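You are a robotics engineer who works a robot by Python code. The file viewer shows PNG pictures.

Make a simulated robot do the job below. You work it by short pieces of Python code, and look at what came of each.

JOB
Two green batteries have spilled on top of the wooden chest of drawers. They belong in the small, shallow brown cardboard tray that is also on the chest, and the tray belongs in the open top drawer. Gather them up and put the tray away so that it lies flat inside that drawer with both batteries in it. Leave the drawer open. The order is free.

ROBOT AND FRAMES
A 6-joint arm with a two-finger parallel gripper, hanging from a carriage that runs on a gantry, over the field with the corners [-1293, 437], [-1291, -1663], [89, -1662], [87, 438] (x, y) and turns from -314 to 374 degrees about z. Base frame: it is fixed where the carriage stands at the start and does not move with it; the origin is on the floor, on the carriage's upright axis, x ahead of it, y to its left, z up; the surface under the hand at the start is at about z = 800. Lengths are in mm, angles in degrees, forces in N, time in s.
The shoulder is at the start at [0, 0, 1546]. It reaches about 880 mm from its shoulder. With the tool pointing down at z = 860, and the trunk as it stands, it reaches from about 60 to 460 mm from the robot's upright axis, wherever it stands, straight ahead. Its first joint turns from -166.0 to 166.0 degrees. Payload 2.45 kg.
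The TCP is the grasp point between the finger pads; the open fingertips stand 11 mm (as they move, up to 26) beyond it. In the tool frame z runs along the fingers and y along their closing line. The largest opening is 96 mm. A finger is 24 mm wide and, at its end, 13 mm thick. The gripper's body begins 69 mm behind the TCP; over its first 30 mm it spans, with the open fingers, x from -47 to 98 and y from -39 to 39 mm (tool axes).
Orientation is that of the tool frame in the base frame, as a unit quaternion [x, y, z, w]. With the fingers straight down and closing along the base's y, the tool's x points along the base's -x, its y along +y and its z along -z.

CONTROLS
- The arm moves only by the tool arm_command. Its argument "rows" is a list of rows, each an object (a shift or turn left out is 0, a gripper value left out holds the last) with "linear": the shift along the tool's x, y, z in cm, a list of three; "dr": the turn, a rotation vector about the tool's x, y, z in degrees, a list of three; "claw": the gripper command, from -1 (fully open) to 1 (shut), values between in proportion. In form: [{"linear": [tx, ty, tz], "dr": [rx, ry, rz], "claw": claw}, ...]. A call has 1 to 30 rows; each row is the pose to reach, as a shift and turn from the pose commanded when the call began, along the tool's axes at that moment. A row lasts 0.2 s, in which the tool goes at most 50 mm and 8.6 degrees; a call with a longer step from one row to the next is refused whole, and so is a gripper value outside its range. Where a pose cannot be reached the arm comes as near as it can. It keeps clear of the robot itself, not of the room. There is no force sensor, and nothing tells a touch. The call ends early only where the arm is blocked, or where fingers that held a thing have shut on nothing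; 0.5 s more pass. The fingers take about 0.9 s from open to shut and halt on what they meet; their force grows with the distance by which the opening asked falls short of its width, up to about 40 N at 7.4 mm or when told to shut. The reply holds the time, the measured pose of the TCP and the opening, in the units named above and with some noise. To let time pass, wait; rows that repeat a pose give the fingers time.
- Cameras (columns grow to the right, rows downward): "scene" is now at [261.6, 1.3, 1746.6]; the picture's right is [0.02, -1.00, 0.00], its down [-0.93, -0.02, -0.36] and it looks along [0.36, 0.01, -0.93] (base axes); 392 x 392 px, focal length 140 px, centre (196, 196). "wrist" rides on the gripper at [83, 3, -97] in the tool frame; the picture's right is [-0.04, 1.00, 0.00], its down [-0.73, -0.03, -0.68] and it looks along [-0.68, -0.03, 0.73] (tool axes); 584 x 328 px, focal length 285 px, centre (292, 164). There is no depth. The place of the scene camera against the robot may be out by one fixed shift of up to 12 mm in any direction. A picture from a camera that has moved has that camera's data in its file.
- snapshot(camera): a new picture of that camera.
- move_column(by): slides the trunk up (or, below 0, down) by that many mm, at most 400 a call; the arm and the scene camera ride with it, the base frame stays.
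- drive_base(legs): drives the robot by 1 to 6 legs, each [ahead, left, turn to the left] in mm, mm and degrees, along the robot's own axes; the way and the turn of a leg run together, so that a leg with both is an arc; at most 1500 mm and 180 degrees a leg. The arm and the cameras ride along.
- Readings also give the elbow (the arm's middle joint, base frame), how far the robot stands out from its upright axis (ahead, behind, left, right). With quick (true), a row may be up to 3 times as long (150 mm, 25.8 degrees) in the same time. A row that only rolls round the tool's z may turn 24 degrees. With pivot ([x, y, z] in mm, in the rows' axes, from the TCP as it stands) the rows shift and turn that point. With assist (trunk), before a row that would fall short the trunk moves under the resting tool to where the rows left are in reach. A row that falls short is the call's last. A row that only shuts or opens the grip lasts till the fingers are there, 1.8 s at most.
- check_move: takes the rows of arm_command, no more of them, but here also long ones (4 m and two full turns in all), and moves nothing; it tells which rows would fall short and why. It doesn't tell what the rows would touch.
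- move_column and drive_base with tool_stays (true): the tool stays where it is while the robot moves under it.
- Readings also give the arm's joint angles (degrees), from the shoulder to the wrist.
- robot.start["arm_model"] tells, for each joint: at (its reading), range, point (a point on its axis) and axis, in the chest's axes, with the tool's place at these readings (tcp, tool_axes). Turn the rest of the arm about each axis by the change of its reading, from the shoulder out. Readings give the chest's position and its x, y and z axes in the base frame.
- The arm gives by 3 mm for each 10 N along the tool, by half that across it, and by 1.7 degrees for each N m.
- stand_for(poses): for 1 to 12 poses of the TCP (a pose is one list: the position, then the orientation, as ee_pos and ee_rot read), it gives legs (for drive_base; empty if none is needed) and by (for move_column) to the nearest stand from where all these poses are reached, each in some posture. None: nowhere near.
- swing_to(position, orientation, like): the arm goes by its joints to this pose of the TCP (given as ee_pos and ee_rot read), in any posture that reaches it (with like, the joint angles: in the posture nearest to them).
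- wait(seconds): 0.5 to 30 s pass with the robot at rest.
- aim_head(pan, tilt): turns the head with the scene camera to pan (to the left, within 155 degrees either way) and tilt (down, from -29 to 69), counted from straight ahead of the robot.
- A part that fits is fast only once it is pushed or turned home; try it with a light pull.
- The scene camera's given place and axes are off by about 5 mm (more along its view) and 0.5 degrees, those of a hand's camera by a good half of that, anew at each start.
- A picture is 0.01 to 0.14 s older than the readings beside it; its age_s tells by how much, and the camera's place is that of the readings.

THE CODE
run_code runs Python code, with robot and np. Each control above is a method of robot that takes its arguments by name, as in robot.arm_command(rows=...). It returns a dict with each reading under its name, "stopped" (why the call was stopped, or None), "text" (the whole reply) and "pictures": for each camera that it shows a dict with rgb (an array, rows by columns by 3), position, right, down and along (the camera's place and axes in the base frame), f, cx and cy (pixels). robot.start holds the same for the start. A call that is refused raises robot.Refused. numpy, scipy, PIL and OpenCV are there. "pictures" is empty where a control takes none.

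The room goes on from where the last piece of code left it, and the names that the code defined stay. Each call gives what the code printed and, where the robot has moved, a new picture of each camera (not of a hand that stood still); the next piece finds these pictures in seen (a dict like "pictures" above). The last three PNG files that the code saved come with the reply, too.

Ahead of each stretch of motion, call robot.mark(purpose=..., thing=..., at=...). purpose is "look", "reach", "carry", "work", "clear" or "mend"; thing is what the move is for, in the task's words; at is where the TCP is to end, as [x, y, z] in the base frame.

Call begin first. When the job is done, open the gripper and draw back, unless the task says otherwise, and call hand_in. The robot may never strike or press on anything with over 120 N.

Request:
begin()

```text
The code runs in /workdir/runs/start0.
t: 0.0
ee_pos: [458.3, -0.8, 991.4]
ee_rot: [0.0, 1.0, 0.0, 0.0]
gripper_width: 96.1
joint angles: [0.1, 19.4, 0.0, 75.4, 0.0, -94.7, -0.1]
elbow: [152.5, -0.5, 1224.3]
trunk travel left (down, up): [-580.0, 22.0]
robot x, y, heading: [-1.2, -1.4, -0.1]
stands out: [505.0, 94.0, 112.0, 110.0]
chest position: [0.2, 0.5, 1546.1]
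chest axes: [[1.0, 0.0, 0.0], [0.0, 1.0, 0.0], [0.0, 0.0, 1.0]]
head pan, tilt: [1.3, 68.8]
at 0 s; pictures: scene, wrist
```

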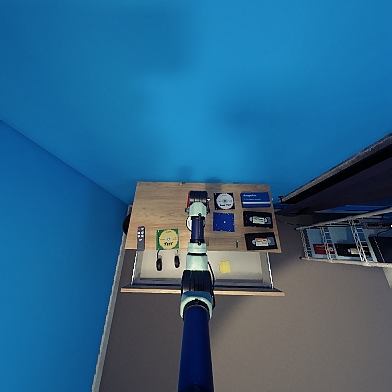

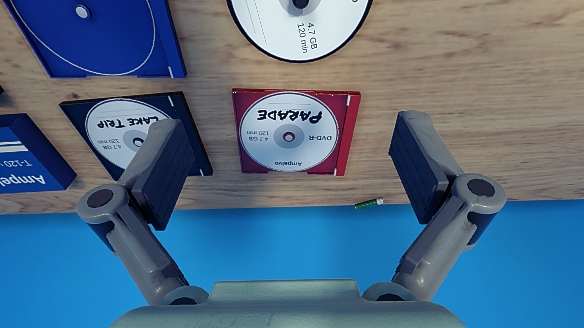

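```python
from PIL import Image
import json
print({k:v for k,v in robot.start.items() if k not in('pictures','text')})
P=robot.start['pictures']
for k,p in P.items():
    print(k,{a:b for a,b in p.items() if a!='rgb'})
im=Image.fromarray(P['scene']['rgb'])
im.crop((110,165,300,305)).resize((1330,980),Image.LANCZOS).save('s.png')
Image.fromarray(P['wrist']['rgb']).resize((1460,820),Image.LANCZOS).save('w.png')
```

```text
{'stopped': None, 't': 0.0, 'ee_pos': [458.3, -0.8, 991.4], 'ee_rot': [0.0, 1.0, 0.0, 0.0], 'gripper_width': 96.1, 'joint angles': [0.1, 19.4, 0.0, 75.4, 0.0, -94.7, -0.1], 'elbow': [152.5, -0.5, 1224.3], 'trunk travel left (down, up)': [-580.0, 22.0], 'robot x, y, heading': [-1.2, -1.4, -0.1], 'stands out': [505.0, 94.0, 112.0, 110.0], 'chest position': [0.2, 0.5, 1546.1], 'chest axes': [[1.0, 0.0, 0.0], [0.0, 1.0, 0.0], [0.0, 0.0, 1.0]], 'head pan, tilt': [1.3, 68.8], 'arm_model': {'at': [0.11, 19.36, 0.0, 75.35, 0.0, -94.7, -0.11], 'range': [[-164.0, 164.0], [-66.0, 124.0], [0.0, 0.0], [2.0, 147.0], [-164.0, 164.0], [-115.0, 55.0], [-172.0, 172.0]], 'point': [[0.0, 0.0, 100.9], [0.0, 0.0, 0.0], [35.2, -0.1, -100.2], [151.7, -0.3, -321.9], [251.7, -0.5, -350.2], [457.7, -0.9, -333.3], [457.7, -0.9, -403.3]], 'axis': [[0.0, 0.0, -1.0], [-0.0019, -1.0, 0.0], [0.0, 0.0, 0.0], [-0.0019, -1.0, 0.0], [0.9966, -0.0019, 0.0821], [-0.0019, -1.0, 0.0001], [0.0001, -0.0001, -1.0]], 'slides': [False, False, False, False, False, False, False], 'tcp': [457.7, -0.9, -554.9], 'tool_axes': [[-1.0, 0.0001, -0.0001], [0.0001, 1.0, -0.0001], [0.0001, -0.0001, -1.0]]}}
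scene {'position': array([2.6160e+02, 1.3000e+00, 1.7466e+03]), 'right': array([ 0.0226, -0.9997,  0.    ]), 'down': array([-0.9318, -0.021 , -0.3624]), 'along': array([ 0.3623,  0.0082, -0.932 ]), 'f': 139.5, 'cx': 196.0, 'cy': 196.0, 'age_s': 0.029}
wrist {'position': array([ 374.9,    1.5, 1089.8]), 'right': array([ 0.0403,  0.9992, -0.0017]), 'down': array([ 0.7348, -0.0285,  0.6776]), 'along': array([ 0.6771, -0.0286, -0.7354]), 'f': 285.4, 'cx': 292.0, 'cy': 164.0, 'age_s': 0.047}
at 0 s; pictures: s.png, w.png
```

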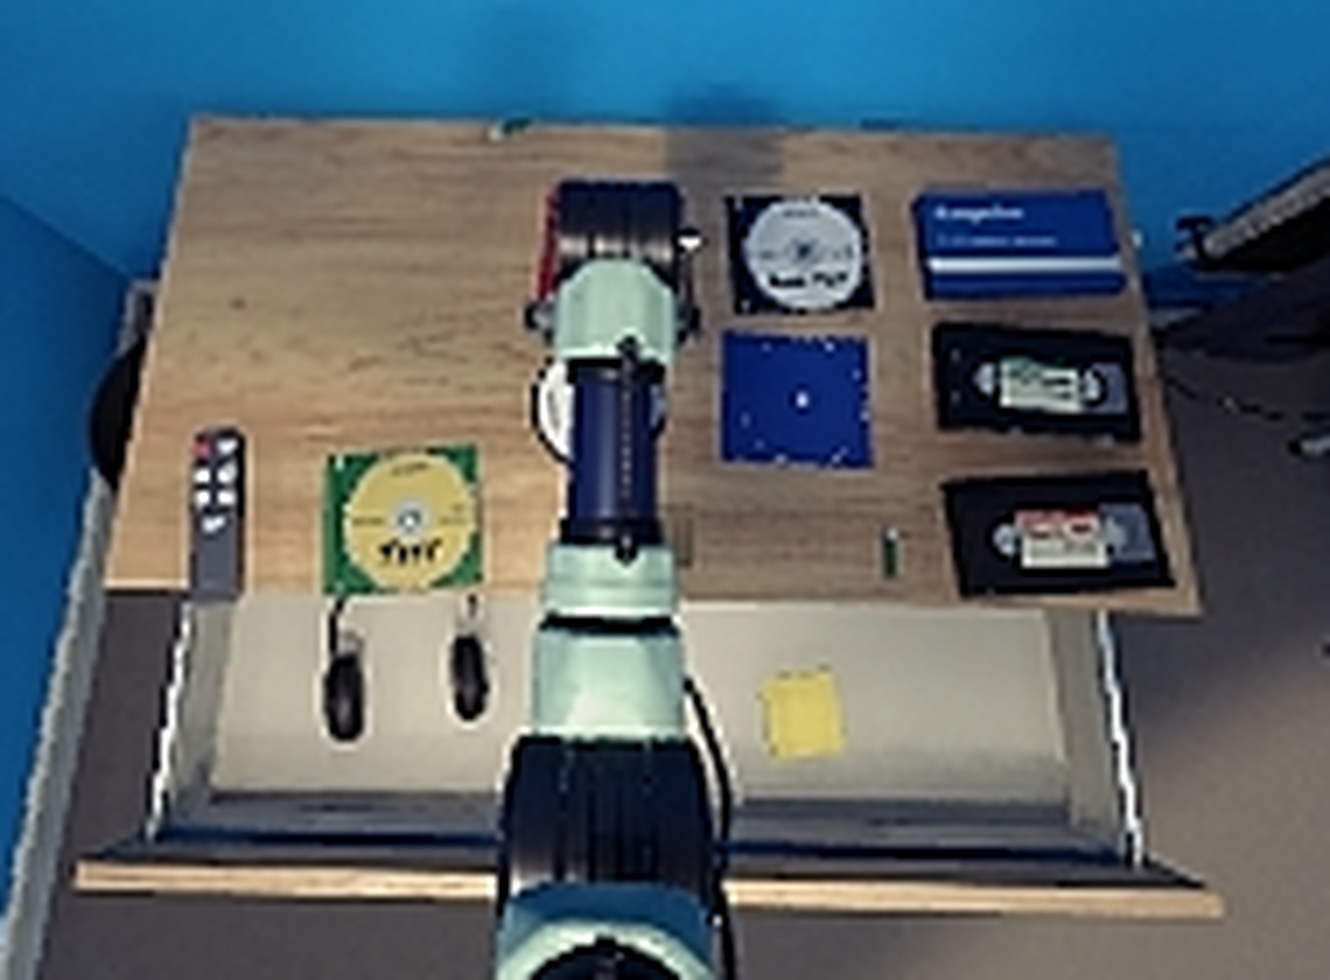

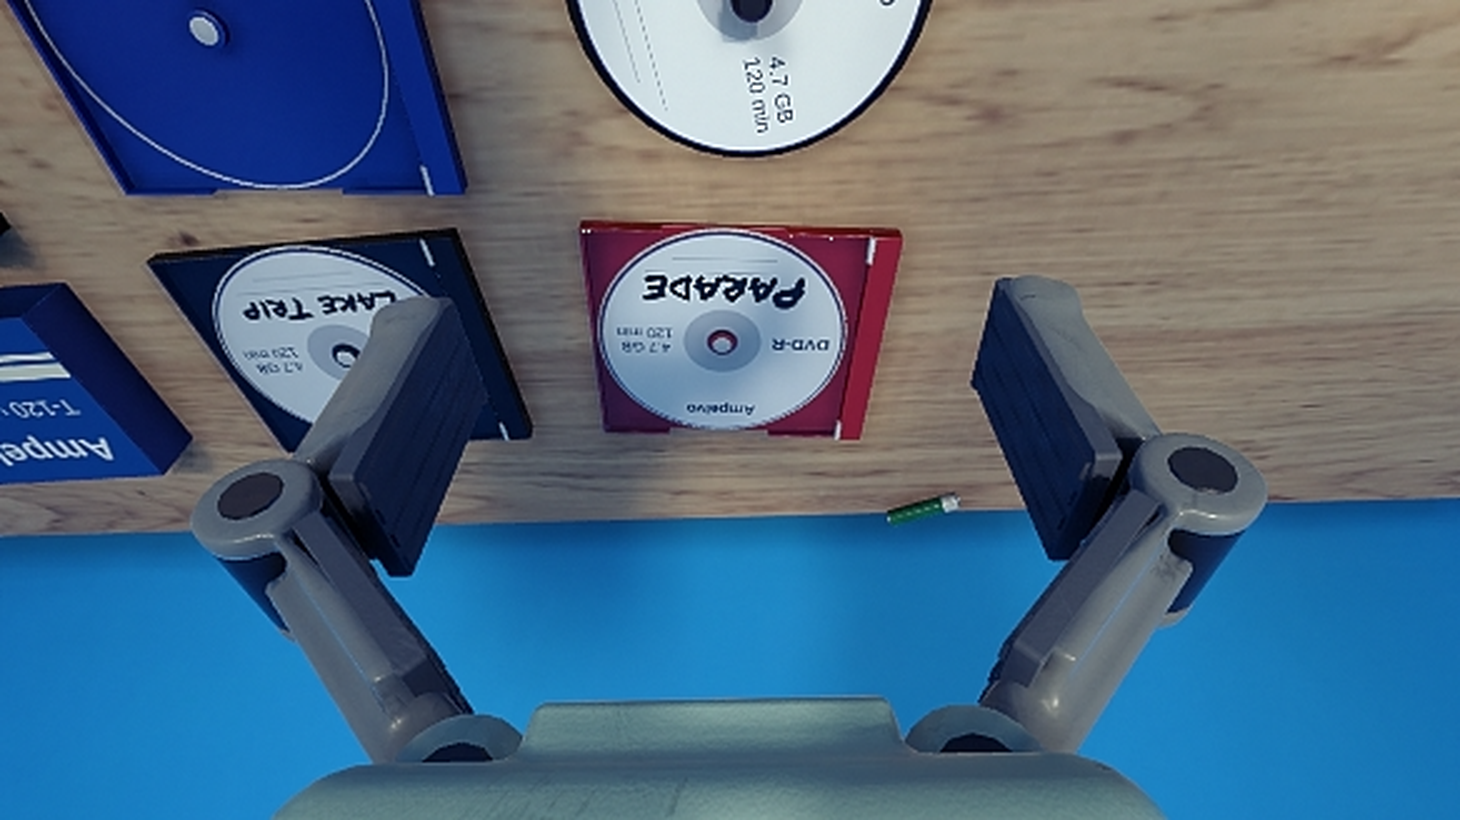

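```python
from scipy.spatial.transform import Rotation as R, Slerp
def ray(p,u,v):
    d=np.array(p['along'])+np.array(p['right'])*(u-p['cx'])/p['f']+np.array(p['down'])*(v-p['cy'])/p['f']
    return np.array(p['position'],float),d/np.linalg.norm(d)
def onz(p,u,v,z):
    o,d=ray(p,u,v); return o+d*(z-o[2])/d[2]
def proj(p,X):
    d=np.array(X,float)-p['position']; a=d@p['along']
    return np.array([p['cx']+p['f']*(d@p['right'])/a,p['cy']+p['f']*(d@p['down'])/a])
def tri(obs):
    A=np.zeros((3,3));b=np.zeros(3)
    for p,u,v in obs:
        o,d=ray(p,u,v);M=np.eye(3)-np.outer(d,d);A+=M;b+=M@o
    X=np.linalg.solve(A,b)
    return X,[np.round(proj(p,X)-[u,v],1) for p,u,v in obs]
np.set_printoptions(precision=1,suppress=True)
S0,W0=P['scene'],P['wrist']
s=lambda x,y:(110+x/7,165+y/7)
w=lambda x,y:(x/2.5,y/2.5)
print('batt back',tri([(S0,*s(510,128)),(W0,*w(923,508))]), onz(W0,*w(923,508),807),onz(W0,*w(888,517),807),onz(W0,*w(958,500),807))
print('lake ctr',tri([(S0,*s(803,252)),(W0,*w(346,355))]))
print('blue ctr',tri([(S0,*s(802,399)),(W0,*w(206,30))]))
for n,q in dict(bl=(192,118),br=(1115,138),fl=(105,585),fr=(1200,610),b2=(890,553),b2a=(890,528),b2b=(890,578),tray=(690,505),tray2=(690,568)).items(): print(n,onz(S0,*s(*q),800))
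for n,q in dict(frontl=(78,875),frontr=(1222,908),sidel=(155,835),sider=(1137,862),sidel2=(187,605),sider2=(1103,620)).items(): print(n,onz(S0,*s(*q),770))
for n,q in dict(e1=(0,535),e2=(700,517),e3=(1460,497)).items(): print(n,onz(W0,*w(*q),800))
for z in (650,680):
  for n,q in dict(fl=(212,790),fr=(1068,808),note=(803,713),m1=(343,695),m2=(468,678)).items(): print(z,n,onz(S0,*s(*q),z))
```

```text
batt back (array([731.1, 110.1, 799.2]), [array([ 0.2, -0. ]), array([ 0.7, -0.2])]) [722.  106.1 807. ] [730.   85.5 807. ] [715.2 126.3 807. ]
lake ctr (array([ 589.4, -196.7,  811.4]), [array([0.3, 0.3]), array([2. , 1.6])])
blue ctr (array([ 440.3, -185.4,  816. ]), [array([0. , 0.2]), array([0.7, 1.7])])
bl [734.5 456.  800. ]
br [ 733.  -539.1  800. ]
fl [261.3 452.3 800. ]
fr [ 262.6 -536.6  800. ]
b2 [ 304.9 -262.   800. ]
b2a [ 326.9 -263.8  800. ]
b2b [ 283.3 -260.1  800. ]
tray [343.2 -79.  800. ]
tray2 [287.8 -78.4 800. ]
frontl [ 31.  441.8 770. ]
frontr [  29.3 -525.8  770. ]
sidel [ 61.7 381.8 770. ]
sider [  60.8 -460.1  770. ]
sidel2 [245.7 386.8 770. ]
sider2 [ 252.  -462.2  770. ]
e1 [ 735.2 -496.1  800. ]
e2 [734.2 -32.7 800. ]
e3 [732.6 439.9 800. ]
650 fl [ 76.2 379.9 650. ]
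650 fr [  79.8 -457.4  650. ]
650 note [ 157.1 -203.3  650. ]
650 m1 [162.9 261.3 650. ]
650 m2 [181.4 136.  650. ]
680 fl [ 81.3 369.5 680. ]
680 fr [  84.8 -444.8  680. ]
680 note [ 160.  -197.7  680. ]
680 m1 [165.6 254.2 680. ]
680 m2 [183.6 132.3 680. ]
at 0 s; pictures: none, as the robot has not moved
```

```python
def snap(cam,n=1):
    ps=[robot.snapshot(camera=cam)['pictures'][cam] for _ in range(n)]
    p=dict(ps[-1]); p['rgb']=np.mean([q['rgb'].astype(float) for q in ps],0).round().astype(np.uint8); return p
from PIL import ImageDraw
def crop(p,box,k,name,gam=1.0,grid=10,pts=None):
    a=(255*(p['rgb']/255.)**gam).astype(np.uint8)
    im=Image.fromarray(a).crop(box).resize(((box[2]-box[0])*k,(box[3]-box[1])*k),Image.BICUBIC)
    d=ImageDraw.Draw(im)
    for u in range((box[0]//grid+1)*grid,box[2],grid):
        d.line([((u-box[0])*k,0),((u-box[0])*k,8)],fill='yellow'); d.text(((u-box[0])*k+2,8),str(u),fill='yellow')
    for v in range((box[1]//grid+1)*grid,box[3],grid):
        d.line([(0,(v-box[1])*k),(8,(v-box[1])*k)],fill='yellow'); d.text((10,(v-box[1])*k-5),str(v),fill='yellow')
    for X in (pts if pts is not None else []):
        u,v=proj(p,X); x,y=(u-box[0])*k,(v-box[1])*k; d.ellipse([x-3,y-3,x+3,y+3],outline='red')
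    im.save(name)
S0=snap('scene',4);W0=snap('wrist',4)
crop(S0,(90,150,330,310),6,'s.png',0.6)
crop(W0,(335,180,405,225),16,'w.png',0.8)
def ori(yaw=0,tilt=0):
    # yaw about base z from the start orientation, then tilt so fingers point toward +x
    return R.from_euler('y',-tilt,degrees=True)*R.from_euler('z',yaw,degrees=True)*R.from_quat([0,1,0,0])
pose=lambda p,r:[*map(float,p),*map(float,r.as_quat())]
print(robot.stand_for(poses=[pose([305,-262,810],ori()),pose([315,-30,810],ori()),pose([315,-30,900],ori()),pose([722,106,810],ori(0,30)),pose([160,-50,670],ori(90))]))
print(robot.stand_for(poses=[pose([305,-262,810],ori()),pose([315,-30,810],ori())]))
```

```text
{'stopped': None, 'text': 'legs: None\nby: None', 'legs': None, 'by': None, 'pictures': {}}
{'stopped': None, 'text': 'legs: []\nby: -200.0', 'legs': [], 'by': -200.0, 'pictures': {}}
at 0 s; pictures: scene, wrist, s.png, w.png
```

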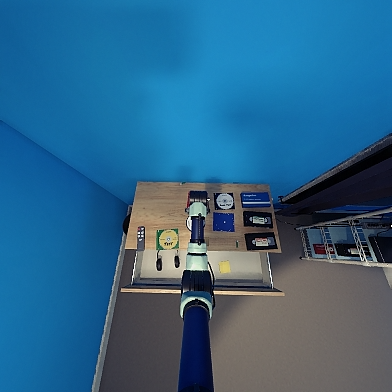

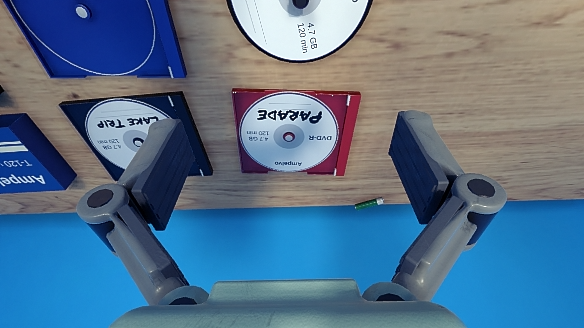

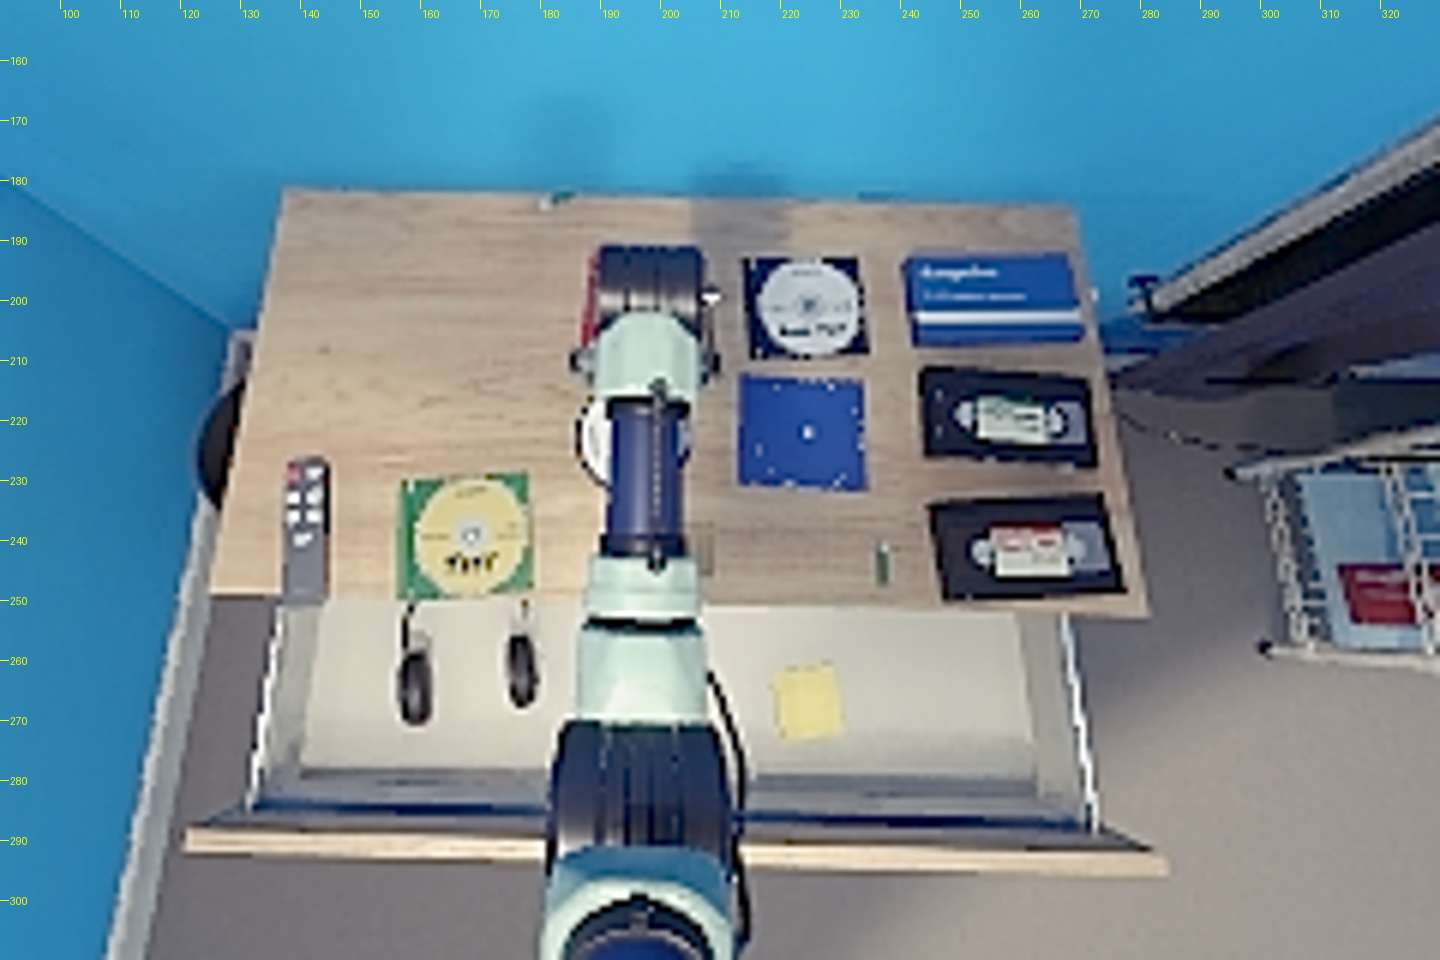

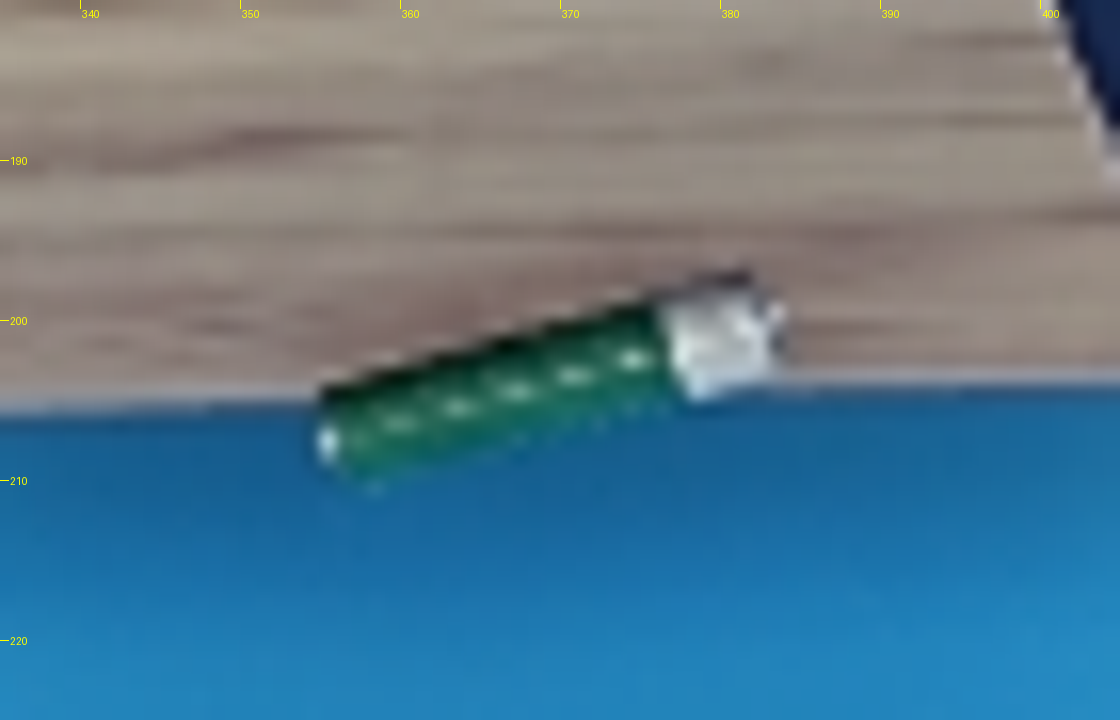

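```python
for z in (60,80,100): print(onz(S0,128.5,205.2,z),onz(S0,278,208.3,z))
AM=robot.start['arm_model']; AT=np.array(AM['at']); RG=np.array(AM['range']); JJ=[0,1,3,4,5,6]
def fk(q):
    Rm=np.eye(3);t=np.zeros(3);pts=[]
    for i in range(7):
        p=np.array(AM['point'][i]);pts.append(Rm@p+t)
        if i==2: continue
        r=R.from_rotvec(np.array(AM['axis'][i])*np.radians(q[i]-AT[i])).as_matrix()
        t=t+Rm@(p-r@p);Rm=Rm@r
    return Rm@np.array(AM['tcp'])+t,Rm@np.array(AM['tool_axes']).T,pts
from scipy.optimize import least_squares
def ik(p,r,ch,q0=AT,hd=0):
    H=R.from_euler('z',hd,degrees=True)
    p=H.inv().apply(np.array(p,float)-ch); r=H.inv()*r
    def f(x):
        q=np.zeros(7);q[JJ]=x;t,Rm,_=fk(q)
        return np.r_[t-p,300*(R.from_matrix(Rm)*r.inv()).as_rotvec()]
    o=least_squares(f,np.clip(np.array(q0)[JJ],RG[JJ,0]+.1,RG[JJ,1]-.1),bounds=(RG[JJ,0],RG[JJ,1]))
    q=np.zeros(7);q[JJ]=o.x
    return q,round(float(np.linalg.norm(o.fun)),1),H.apply(fk(q)[2][3])+ch
for ch in ([0,0,1346],[0,0,1280],[80,0,1346],[80,0,1280],[80,0,1220]):
    print(ch)
    for n,p,r in [('b2',[305,-262,815],ori()),('b2h',[305,-262,900],ori()),('tray',[315,-30,815],ori()),('trayh',[315,-30,880],ori()),('b1',[722,106,812],ori(20,20)),('b1 30',[722,106,812],ori(20,30)),('drh',[160,-50,860],ori(90)),('dr',[160,-50,670],ori(90))]:
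        print('  ',n,*ik(p,r,np.array(ch,float)))
```

```text
[773.1 866.8  60. ] [  775.  -1015.8    60. ]
[767.1 856.6  80. ] [  768.9 -1003.7    80. ]
[761.  846.3 100. ] [ 762.8 -991.6  100. ]
[0, 0, 1346]
   b2 [  40.7   10.1    0.    92.9    0.  -103.   -40.7] 0.0 [  74.1  -63.6 1003.8]
   b2h [  40.7   12.3    0.   104.3    0.  -115.   -40.7] 13.5 [  84.2  -72.3 1007.9]
   tray [   5.4   -3.7    0.   109.2    0.  -105.5   -5.4] 0.0 [ 13.7  -1.3 990.4]
   trayh [   5.4   -2.2    0.   118.6    0.  -115.    -5.4] 10.9 [ 22.8  -2.2 990.9]
   b1 [ -9.2  56.5   0.   12.7  -4.  -44.6  -8.7] 62.5 [ 311.3   50.5 1181.2]
   b1 30 [ -9.7  54.5   0.   12.7  -7.7 -35.1  -5.5] 43.5 [ 305.    52.1 1170.2]
   drh [  17.3  -27.5    0.   136.9    0.  -109.4 -107.3] 0.0 [-125.3   39.1 1015.3]
   dr [  17.3  -24.7    0.    99.     0.   -74.2 -107.3] 0.0 [-109.8   34.3 1009.3]
[0, 0, 1280]
   b2 [  40.7   12.3    0.   102.6    0.  -114.9  -40.7] 0.0 [ 84.1 -72.3 941.9]
   b2h [  40.7   12.3    0.   110.4    0.  -115.   -40.7] 61.4 [ 84.4 -72.5 942. ]
   tray [   5.4   -2.2    0.   118.8    0.  -115.    -5.4] 11.7 [ 22.6  -2.2 924.9]
   trayh [   5.4   -3.9    0.   126.7    0.  -115.    -5.4] 58.0 [ 12.3  -1.2 924.4]
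   b1 [ -9.3  61.8   0.   12.7  -3.8 -51.5  -9.1] 37.4 [ 324.8   53.  1144.7]
   b1 30 [ -9.8  59.8   0.   12.7  -7.1 -42.   -6.3] 15.5 [ 319.6   55.2 1133.6]
   drh [  17.3  -28.5    0.   147.     0.  -115.  -107.3] 25.6 [-130.7   40.8  951.5]
   dr [  17.3  -27.8    0.   113.7    0.   -85.9 -107.3] 0.0 [-126.9   39.6  949.9]
[80, 0, 1346]
   b2 [  49.3    1.     0.   104.1    0.  -105.1  -49.3] 0.0 [107.6 -32.1 992.7]
   b2h [  49.3    2.3    0.   115.7    0.  -115.   -49.3] 23.3 [113.  -38.4 993.8]
   tray [   7.3  -16.7    0.   121.     0.  -104.4   -7.3] 0.0 [ 13.9   8.4 996.4]
   trayh [   7.3  -15.1    0.   131.3    0.  -115.    -7.3] 8.2 [ 23.1   7.3 994.8]
   b1 [-10.6  53.1   0.   16.   -4.7 -49.5  -6.9] 0.0 [ 379.8   56.1 1162.6]
   b1 30 [-11.3  38.3   0.   42.   -7.2 -51.   -5.6] 0.0 [ 323.3   48.5 1090.9]
   drh [  32.   -42.3    0.   143.2    0.  -101.  -122. ] 0.0 [ -99.   111.8 1059.5]
   dr [  32.   -35.4    0.   104.     0.   -68.6 -122. ] 0.0 [ -68.8   92.9 1036.4]
[80, 0, 1280]
   b2 [  49.3    2.7    0.   113.5    0.  -115.   -49.3] 9.4 [114.4 -40.1 928.1]
   b2h [  49.3    1.2    0.   123.3    0.  -115.   -49.3] 70.5 [108.6 -33.3 926.9]
   tray [   7.3  -15.2    0.   131.4    0.  -115.    -7.3] 8.9 [ 22.8   7.3 928.8]
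   trayh [   7.3  -18.1    0.   140.5    0.  -115.    -7.3] 53.0 [  5.1   9.5 932.3]
   b1 [-10.6  43.8   0.   47.5  -3.8 -71.7  -8.8] 0.0 [ 346.6   49.9 1049.7]
   b1 30 [-11.3  35.6   0.   59.5  -6.2 -65.7  -7.7] 0.0 [ 311.1   46.1 1013.3]
   drh [  32.   -35.2    0.   147.     0.  -114.4 -122. ] 39.3 [-67.8  92.3 969.7]
   dr [  32.   -39.6    0.   118.9    0.   -79.3 -122. ] 0.0 [-87.6 104.6 984. ]
[80, 0, 1220]
   b2 [  49.3    1.6    0.   120.4    0.  -115.   -49.3] 52.7 [110.  -35.  867.1]
   b2h [  49.3    0.6    0.   129.7    0.  -115.   -49.3] 112.5 [106.2 -30.6 866.4]
   tray [   7.3  -17.9    0.   139.8    0.  -115.    -7.3] 49.7 [  6.4   9.4 872. ]
   trayh [   7.3  -19.7    0.   147.     0.  -115.    -7.3] 93.4 [ -4.1  10.7 874.4]
   b1 [-10.6  43.8   0.   58.7  -3.6 -82.9  -9.6] 0.0 [346.7  49.9 989.8]
   b1 30 [-11.3  36.4   0.   69.4  -5.8 -76.3  -8.8] 0.0 [314.6  46.8 956.5]
   drh [  32.   -33.4    0.   147.     0.  -115.  -122. ] 93.7 [-59.4  87.  904.3]
   dr [  32.   -41.9    0.   131.1    0.   -89.2 -122. ] 0.0 [-97.4 110.8 932.1]
at 0 s; pictures: none, as the robot has not moved
```

```python
ST=dict(p=np.array(robot.start['ee_pos']),r=R.from_quat(robot.start['ee_rot']),w=96.,last=robot.start)
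cl=lambda w:float(np.clip(1-2*w/96,-1,1))
def show(o):
    ST['last']=o
    print({k:o.get(k) for k in('stopped','t','ee_pos','ee_rot','gripper_width','joint angles','elbow','chest position','robot x, y, heading')})
def sync(o):
    show(o);ST['p']=np.array(o['ee_pos']);ST['r']=R.from_quat(o['ee_rot'])
from scipy.ndimage import gaussian_filter1d
def plan(wps,v=40,wv=7.5,blend=12):
    ps=[ST['p']]+[np.array(a,float) for a,_ in wps]; rs=[ST['r']]
    for _,b in wps: rs.append(b if b is not None else rs[-1])
    T=np.r_[0,np.cumsum([max(np.linalg.norm(ps[i+1]-ps[i])/v,np.degrees((rs[i].inv()*rs[i+1]).magnitude())/wv,1e-3) for i in range(len(wps))])]
    tt=np.linspace(0,T[-1],1001); D=np.stack([np.interp(tt,T,np.array(ps)[:,k]) for k in range(3)],1)
    if len(wps)>1 and blend:
        E=np.r_[2*D[0]-D[:0:-1],D,2*D[-1]-D[-2::-1]]; D=gaussian_filter1d(E,min(200,blend/v/T[-1]*1000),axis=0)[1000:2001]
    sl=Slerp(T,R.concatenate(rs)); n=max(2,int(np.ceil(T[-1]+1.3)))
    sp=np.ones(n); sp[0]=.55; sp[-1]=.35
    if n>3: sp[-2]=.8
    f=np.cumsum(sp)/sp.sum()
    return [(D[int(round(x*1000))],sl(min(x*T[-1],T[-1]))) for x in f]
def torows(path,w=None,wspan=(0,1)):
    rows=[];n=len(path)
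    for i,(p,r) in enumerate(path):
        row=dict(linear=(ST['r'].inv().apply(p-ST['p'])/10).tolist(),dr=np.degrees((ST['r'].inv()*r).as_rotvec()).tolist())
        if w is not None and (i+1)/n>wspan[0]: row['claw']=cl(w)
        rows.append(row)
    return rows
def go(wps,w=None,wspan=(0,1),dry=False,**k):
    path=plan(wps,**k);rows=torows(path,w,wspan)
    if dry: print(len(rows),robot.check_move(rows=rows)['text']);return
    o=robot.arm_command(rows=rows)
    if w is not None: ST['w']=w
    if o['stopped']: print(o['text']);sync(o)
    else: show(o);ST['p'],ST['r']=path[-1]
    return o
def grip(w,n=1):
    o=robot.arm_command(rows=[dict(claw=cl(w))]*n);ST['w']=w;show(o);return o
print(ik([305,-262,820],ori(),np.array([0,0,1546.])))
go([([303,-262,890],ori(-4))],w=44,dry=True)
go([([303,-262,890],ori(-4)),([303,-262,815],None)],w=44,dry=True)
robot.mark(purpose='reach',thing='green battery',at=[305,-262,822])
o=go([([303,-262,890],ori(-4))],w=44)
```

```text
(array([ 40.7,  20.6,   0. ,  38.8,   0. , -59.4, -40.7]), 0.0, array([ 120.5, -103.5, 1227.6]))
10 every row is in reach
12 every row is in reach
{'stopped': None, 't': 2.5, 'ee_pos': [301.2, -262.0, 889.4], 'ee_rot': [0.035, 0.999, 0.001, 0.0], 'gripper_width': 44.1, 'joint angles': [41.0, 12.0, 0.0, 66.5, 0.1, -78.6, -37.0], 'elbow': [82.0, -72.4, 1206.8], 'chest position': [0.2, 0.5, 1546.1], 'robot x, y, heading': [-1.2, -1.4, -0.1]}
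at 2 s; pictures: scene, wrist
```

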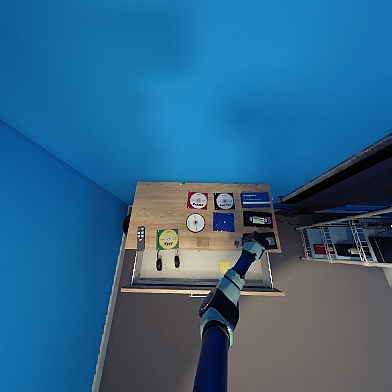

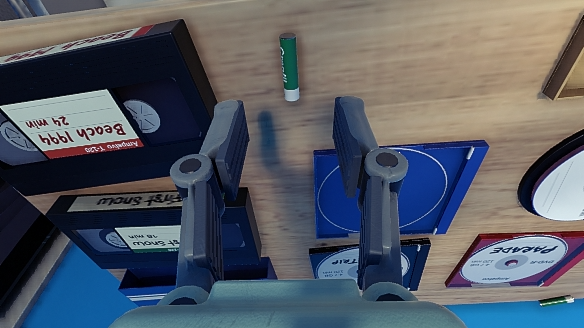

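```python
S1=snap('scene',4);W1=snap('wrist',4)
print({a:b for a,b in W1.items() if a!='rgb'})
crop(S1,(170,205,240,300),12,'s.png',0.8,5)
crop(W1,(260,20,320,115),10,'w.png',0.8,5)
crop(W1,(434,0,584,328),4,'w2.png',0.8)
```

```text
{'position': array([ 219.2, -252.6,  986.9]), 'right': array([0.1, 1. , 0. ]), 'down': array([ 0.7, -0.1,  0.7]), 'along': array([ 0.7, -0.1, -0.7]), 'f': 285.4, 'cx': 292.0, 'cy': 164.0, 'age_s': 0.022}
at 2 s; pictures: s.png, w.png, w2.png
```

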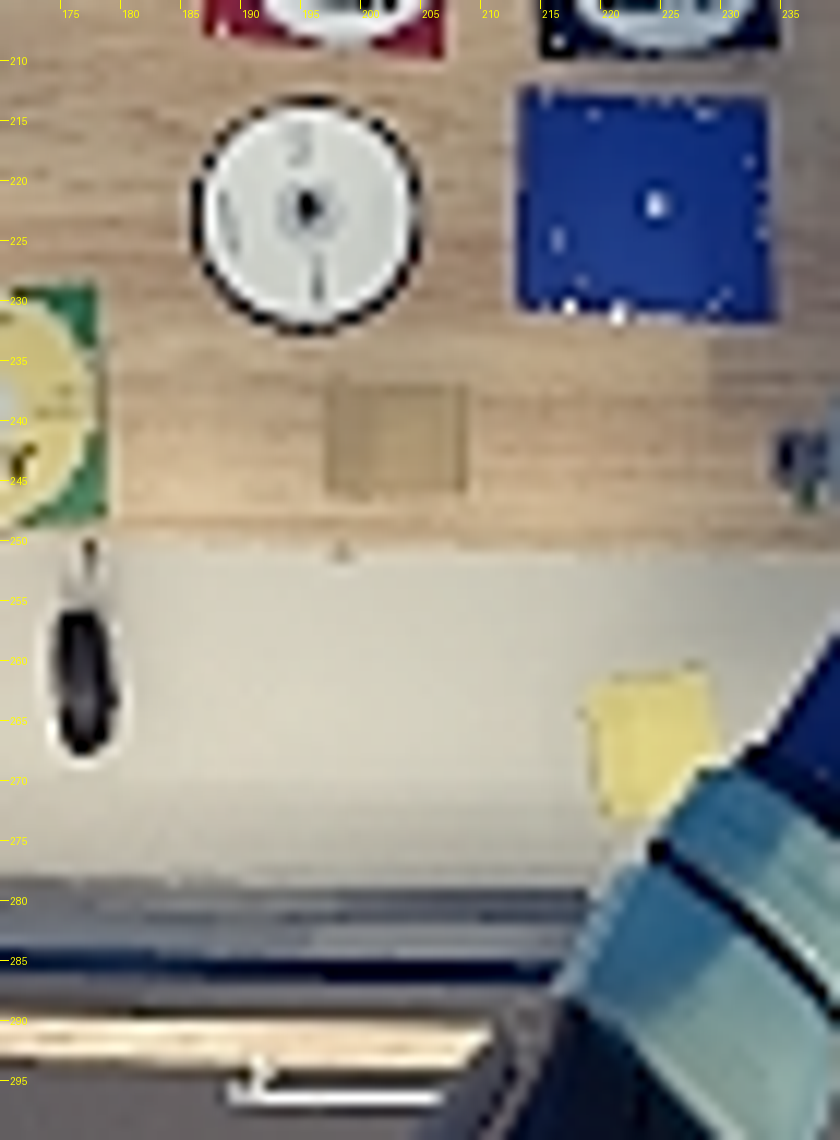

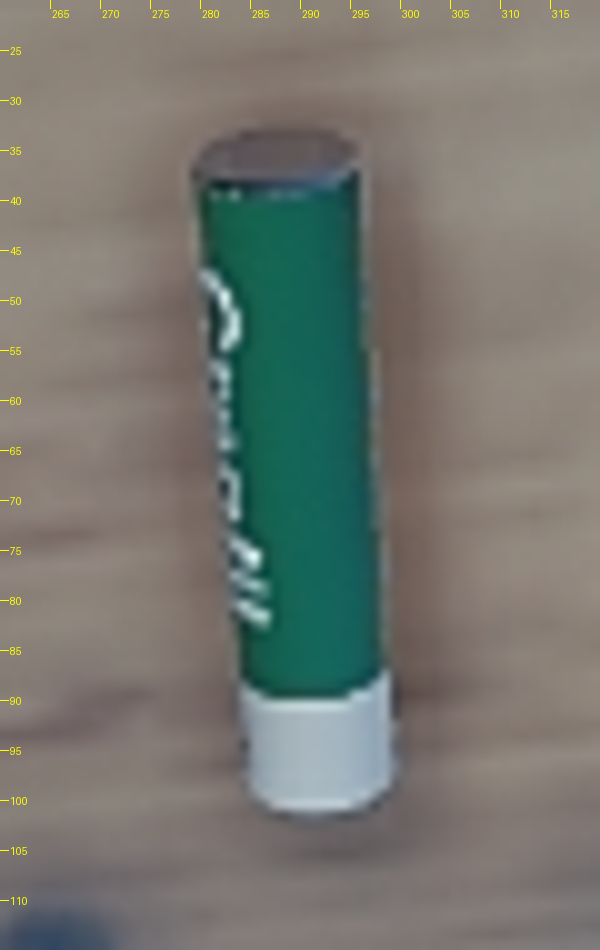

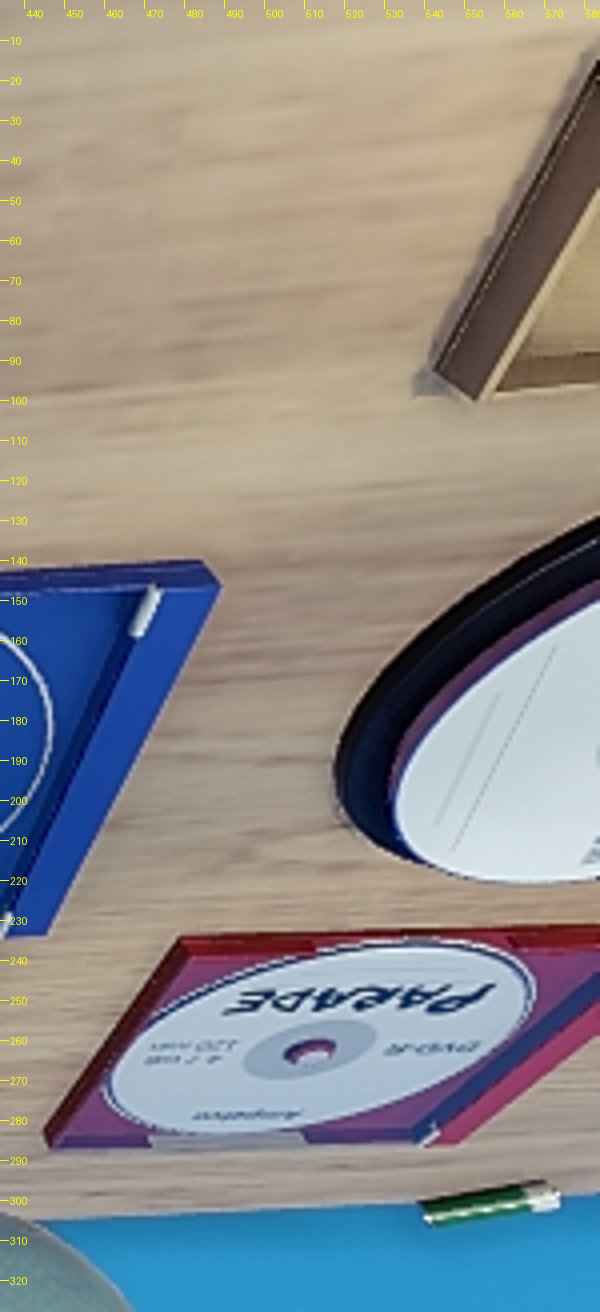

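```python
print('parade hub',tri([(W0,*w(721,342)),(W1,511.5,263.2)]))
print('parade corner top near',tri([(W0,*w(581,233)),(W1,480,238.5)]))
print('parade corner top far',tri([(W0,*w(604,431)),(W1,447.5,287)]))
print('blue far corner',tri([(W0,*w(462,193)),(W1,445.5,233.5)]))
print('blue far corner2',tri([(W0,*w(126,194)),(W1,316,238)]))
print('b1 ends',tri([(W0,356,207.3),(W1,540.2,303)]),tri([(W0,382.8,200.3),(W1,572.5,298.3)]))
for z in (800,805,810):
    a,b=onz(W1,287.7,35.7,z),onz(W1,292.2,97.3,z);print(z,a,b,np.linalg.norm(a-b),np.linalg.norm(onz(W1,279.5,37,z)-onz(W1,296,36,z)))
for z in (800,803): print('tray bottom corner',onz(W1,542,92.5,z),onz(W1,583,15,z))
for z in (810,812,815): print('tray top',onz(W1,553,100.3,z),[onz(S1,u,v,z) for u,v in [(197,237),(209,237),(209,246.2),(197,246.2)]])
print('front edge',onz(W1,0,28,800),onz(W1,190,0,800))
```

```text
parade hub (array([589.4, -11.6, 805.6]), [array([ 0.4, -0.6]), array([-0.4,  0.6])])
parade corner top near (array([527.1, -70.2, 805.1]), [array([ 0.6, -1. ]), array([-0.6,  0.9])])
parade corner top far (array([645. , -78.3, 808.8]), [array([ 0.6, -0.9]), array([-0.4,  0.9])])
blue far corner (array([ 504.7, -115.4,  809.6]), [array([ 0.5, -0.8]), array([-0.5,  0.8])])
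blue far corner2 (array([ 500.2, -256.9,  808. ]), [array([ 0.8, -0.8]), array([-0.5,  0.9])])
b1 ends (array([733.1,  88.4, 804. ]), [array([ 0.5, -0.8]), array([-0.5,  0.8])]) (array([716.2, 127.2, 805.1]), [array([ 0.6, -0.8]), array([-0.6,  0.8])])
800 [ 281.1 -261.9  800. ] [ 324.5 -263.9  800. ] 43.52075210212404 10.43485421270067
805 [ 279.4 -261.7  805. ] [ 321.7 -263.6  805. ] 42.356473019670204 10.155698134244185
810 [ 277.7 -261.4  810. ] [ 318.9 -263.3  810. ] 41.19219393721643 9.876542055787818
tray bottom corner [340.8 -83.5 800. ] [288.9 -83.8 800. ]
tray bottom corner [338.9 -86.3 803. ] [287.8 -86.5 803. ]
tray top [341.6 -82.  810. ] [array([341.5,  -3.4, 810. ]), array([343.3, -80.9, 810. ]), array([287.2, -80.3, 810. ]), array([285.5,  -4.5, 810. ])]
tray top [340.2 -83.9 812. ] [array([341.3,  -3.4, 812. ]), array([343.1, -80.7, 812. ]), array([287.2, -80.1, 812. ]), array([285.5,  -4.5, 812. ])]
tray top [338.1 -86.8 815. ] [array([341.1,  -3.3, 815. ]), array([342.8, -80.5, 815. ]), array([287.1, -79.9, 815. ]), array([285.4,  -4.5, 815. ])]
front edge [ 256.8 -438.1  800. ] [ 254.9 -316.   800. ]
at 2 s; pictures: none, as the robot has not moved
```

```python
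def toolcam(p,o):
    r=R.from_quat(o['ee_rot']).inv();q=dict(p)
    q['position']=r.apply(p['position']-np.array(o['ee_pos']))
    for k in('right','down','along'):q[k]=r.apply(p[k])
    return q
TC=toolcam(W0,robot.start)
def onax(p,u,v,k,val):
    o,d=ray(p,u,v); return o+d*(val-o[k])/d[k]
crop(W0,(60,90,520,328),3,'w.png',0.6,20)
crop(W1,(150,80,430,328),4,'w2.png',0.6,10)
for u,v in [(399,111),(180,119),(335.5,98),(243,101)]: print(onax(TC,u,v,0,12),onax(TC,u,v,0,10))
```

```text
[12.  47.4 12.3] [10.  48.7 15.4]
[ 12.  -52.2  11.8] [ 10.  -53.7  14.9]
[12.  20.4 25.7] [10.  20.9 29.2]
[ 12.  -24.9  25.9] [ 10.  -25.7  29.4]
at 2 s; pictures: w.png, w2.png
```

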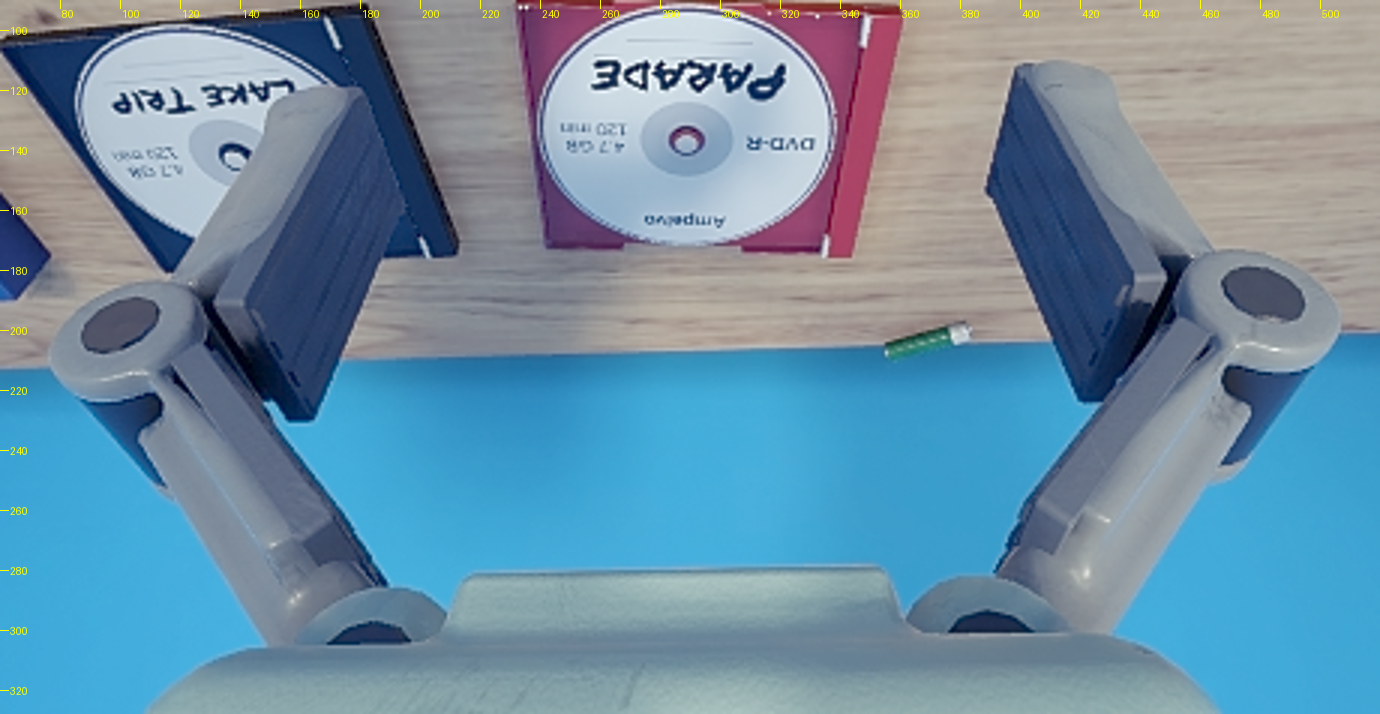

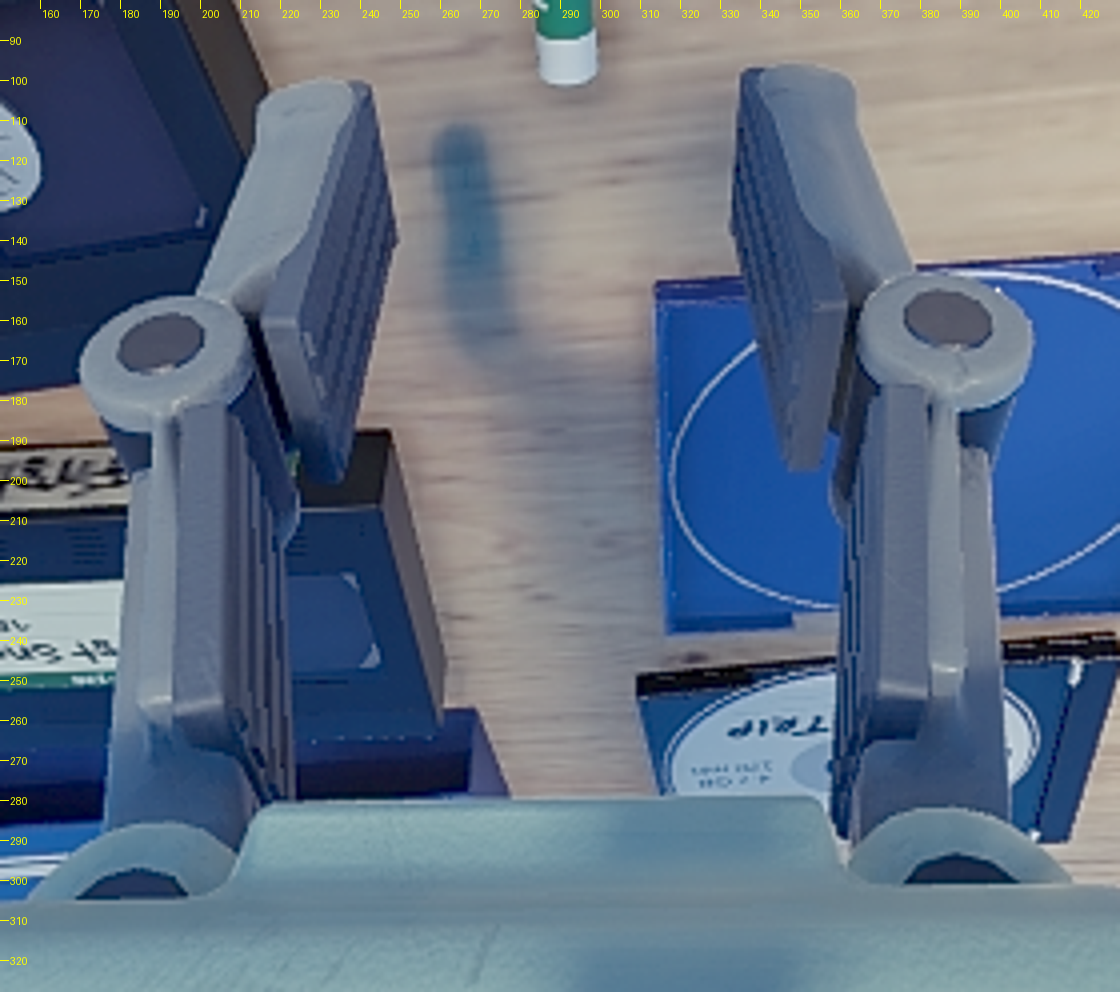

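```python
robot.mark(purpose='reach',thing='green battery',at=[302,-260.5,827.5])
o=go([([302.5,-260.5,827.5],ori(-2.6))],w=30,v=25)
W2=snap('wrist',2);crop(W2,(200,50,390,220),5,'w.png',0.7)
```

```text
{'stopped': None, 't': 3.7, 'ee_pos': [300.3, -259.6, 826.8], 'ee_rot': [0.023, 1.0, 0.001, 0.002], 'gripper_width': 30.0, 'joint angles': [40.9, 17.9, 0.0, 45.0, 0.3, -62.8, -38.3], 'elbow': [108.4, -92.6, 1219.6], 'chest position': [0.2, 0.5, 1546.1], 'robot x, y, heading': [-1.2, -1.4, -0.1]}
at 4 s; pictures: scene, wrist, w.png
```

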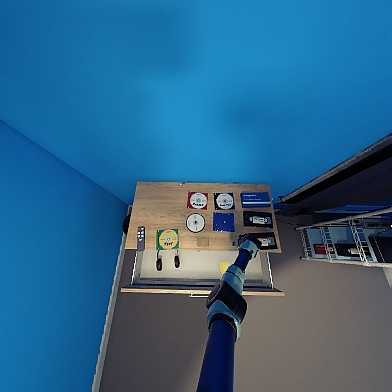

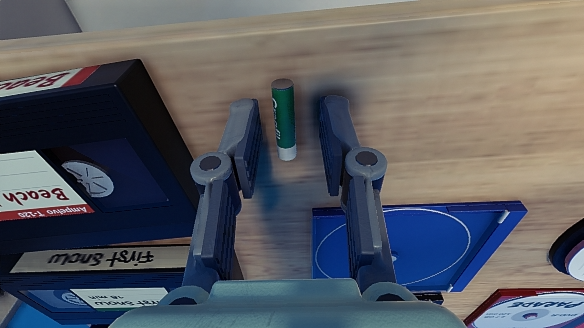

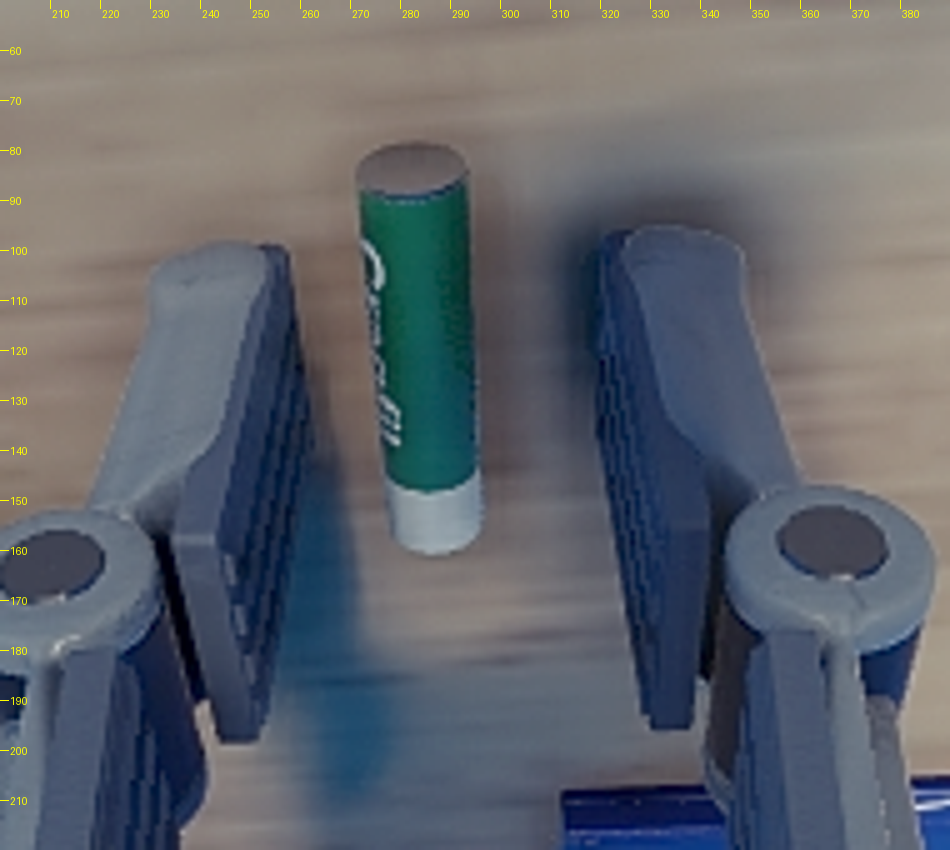

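```python
print(tri([(W1,287.7,35.7),(W2,282.5,84.6)]),tri([(W1,291.5,90),(W2,286,148.3)]))
print(onz(W2,282.5,84.6,805),onz(W2,287.5,154.5,805))
o=grip(0)
if 6<o['gripper_width']<13:
    robot.mark(purpose='carry',thing='green battery',at=[313,-58,829])
    o=go([([302.5,-260.5,868],None),([314,-58,868],ori(0)),([314,-58,852],None)],v=35)
    W3=snap('wrist',3);crop(W3,(200,20,420,200),5,'w.png',0.7)
```

```text
(array([ 279.4, -261.5,  805.2]), [array([0.4, 0. ]), array([-0.5,  0. ])]) (array([ 313.6, -263.1,  809.4]), [array([0.1, 0. ]), array([-0.1,  0. ])])
[ 279.5 -261.3  805. ] [ 321.9 -263.1  805. ]
{'stopped': None, 't': 4.5, 'ee_pos': [300.4, -259.7, 826.8], 'ee_rot': [0.023, 1.0, 0.001, 0.002], 'gripper_width': 10.6, 'joint angles': [40.9, 17.9, 0.0, 45.0, 0.3, -62.8, -38.3], 'elbow': [108.4, -92.6, 1219.6], 'chest position': [0.2, 0.5, 1546.1], 'robot x, y, heading': [-1.2, -1.4, -0.1]}
{'stopped': None, 't': 6.7, 'ee_pos': [313.2, -58.0, 851.2], 'ee_rot': [0.001, 1.0, 0.001, 0.0], 'gripper_width': 10.6, 'joint angles': [10.6, -0.1, 0.0, 74.0, 0.1, -74.0, -10.5], 'elbow': [35.4, -9.3, 1191.5], 'chest position': [0.2, 0.5, 1546.1], 'robot x, y, heading': [-1.2, -1.4, -0.1]}
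at 7 s; pictures: scene, wrist, w.png
```

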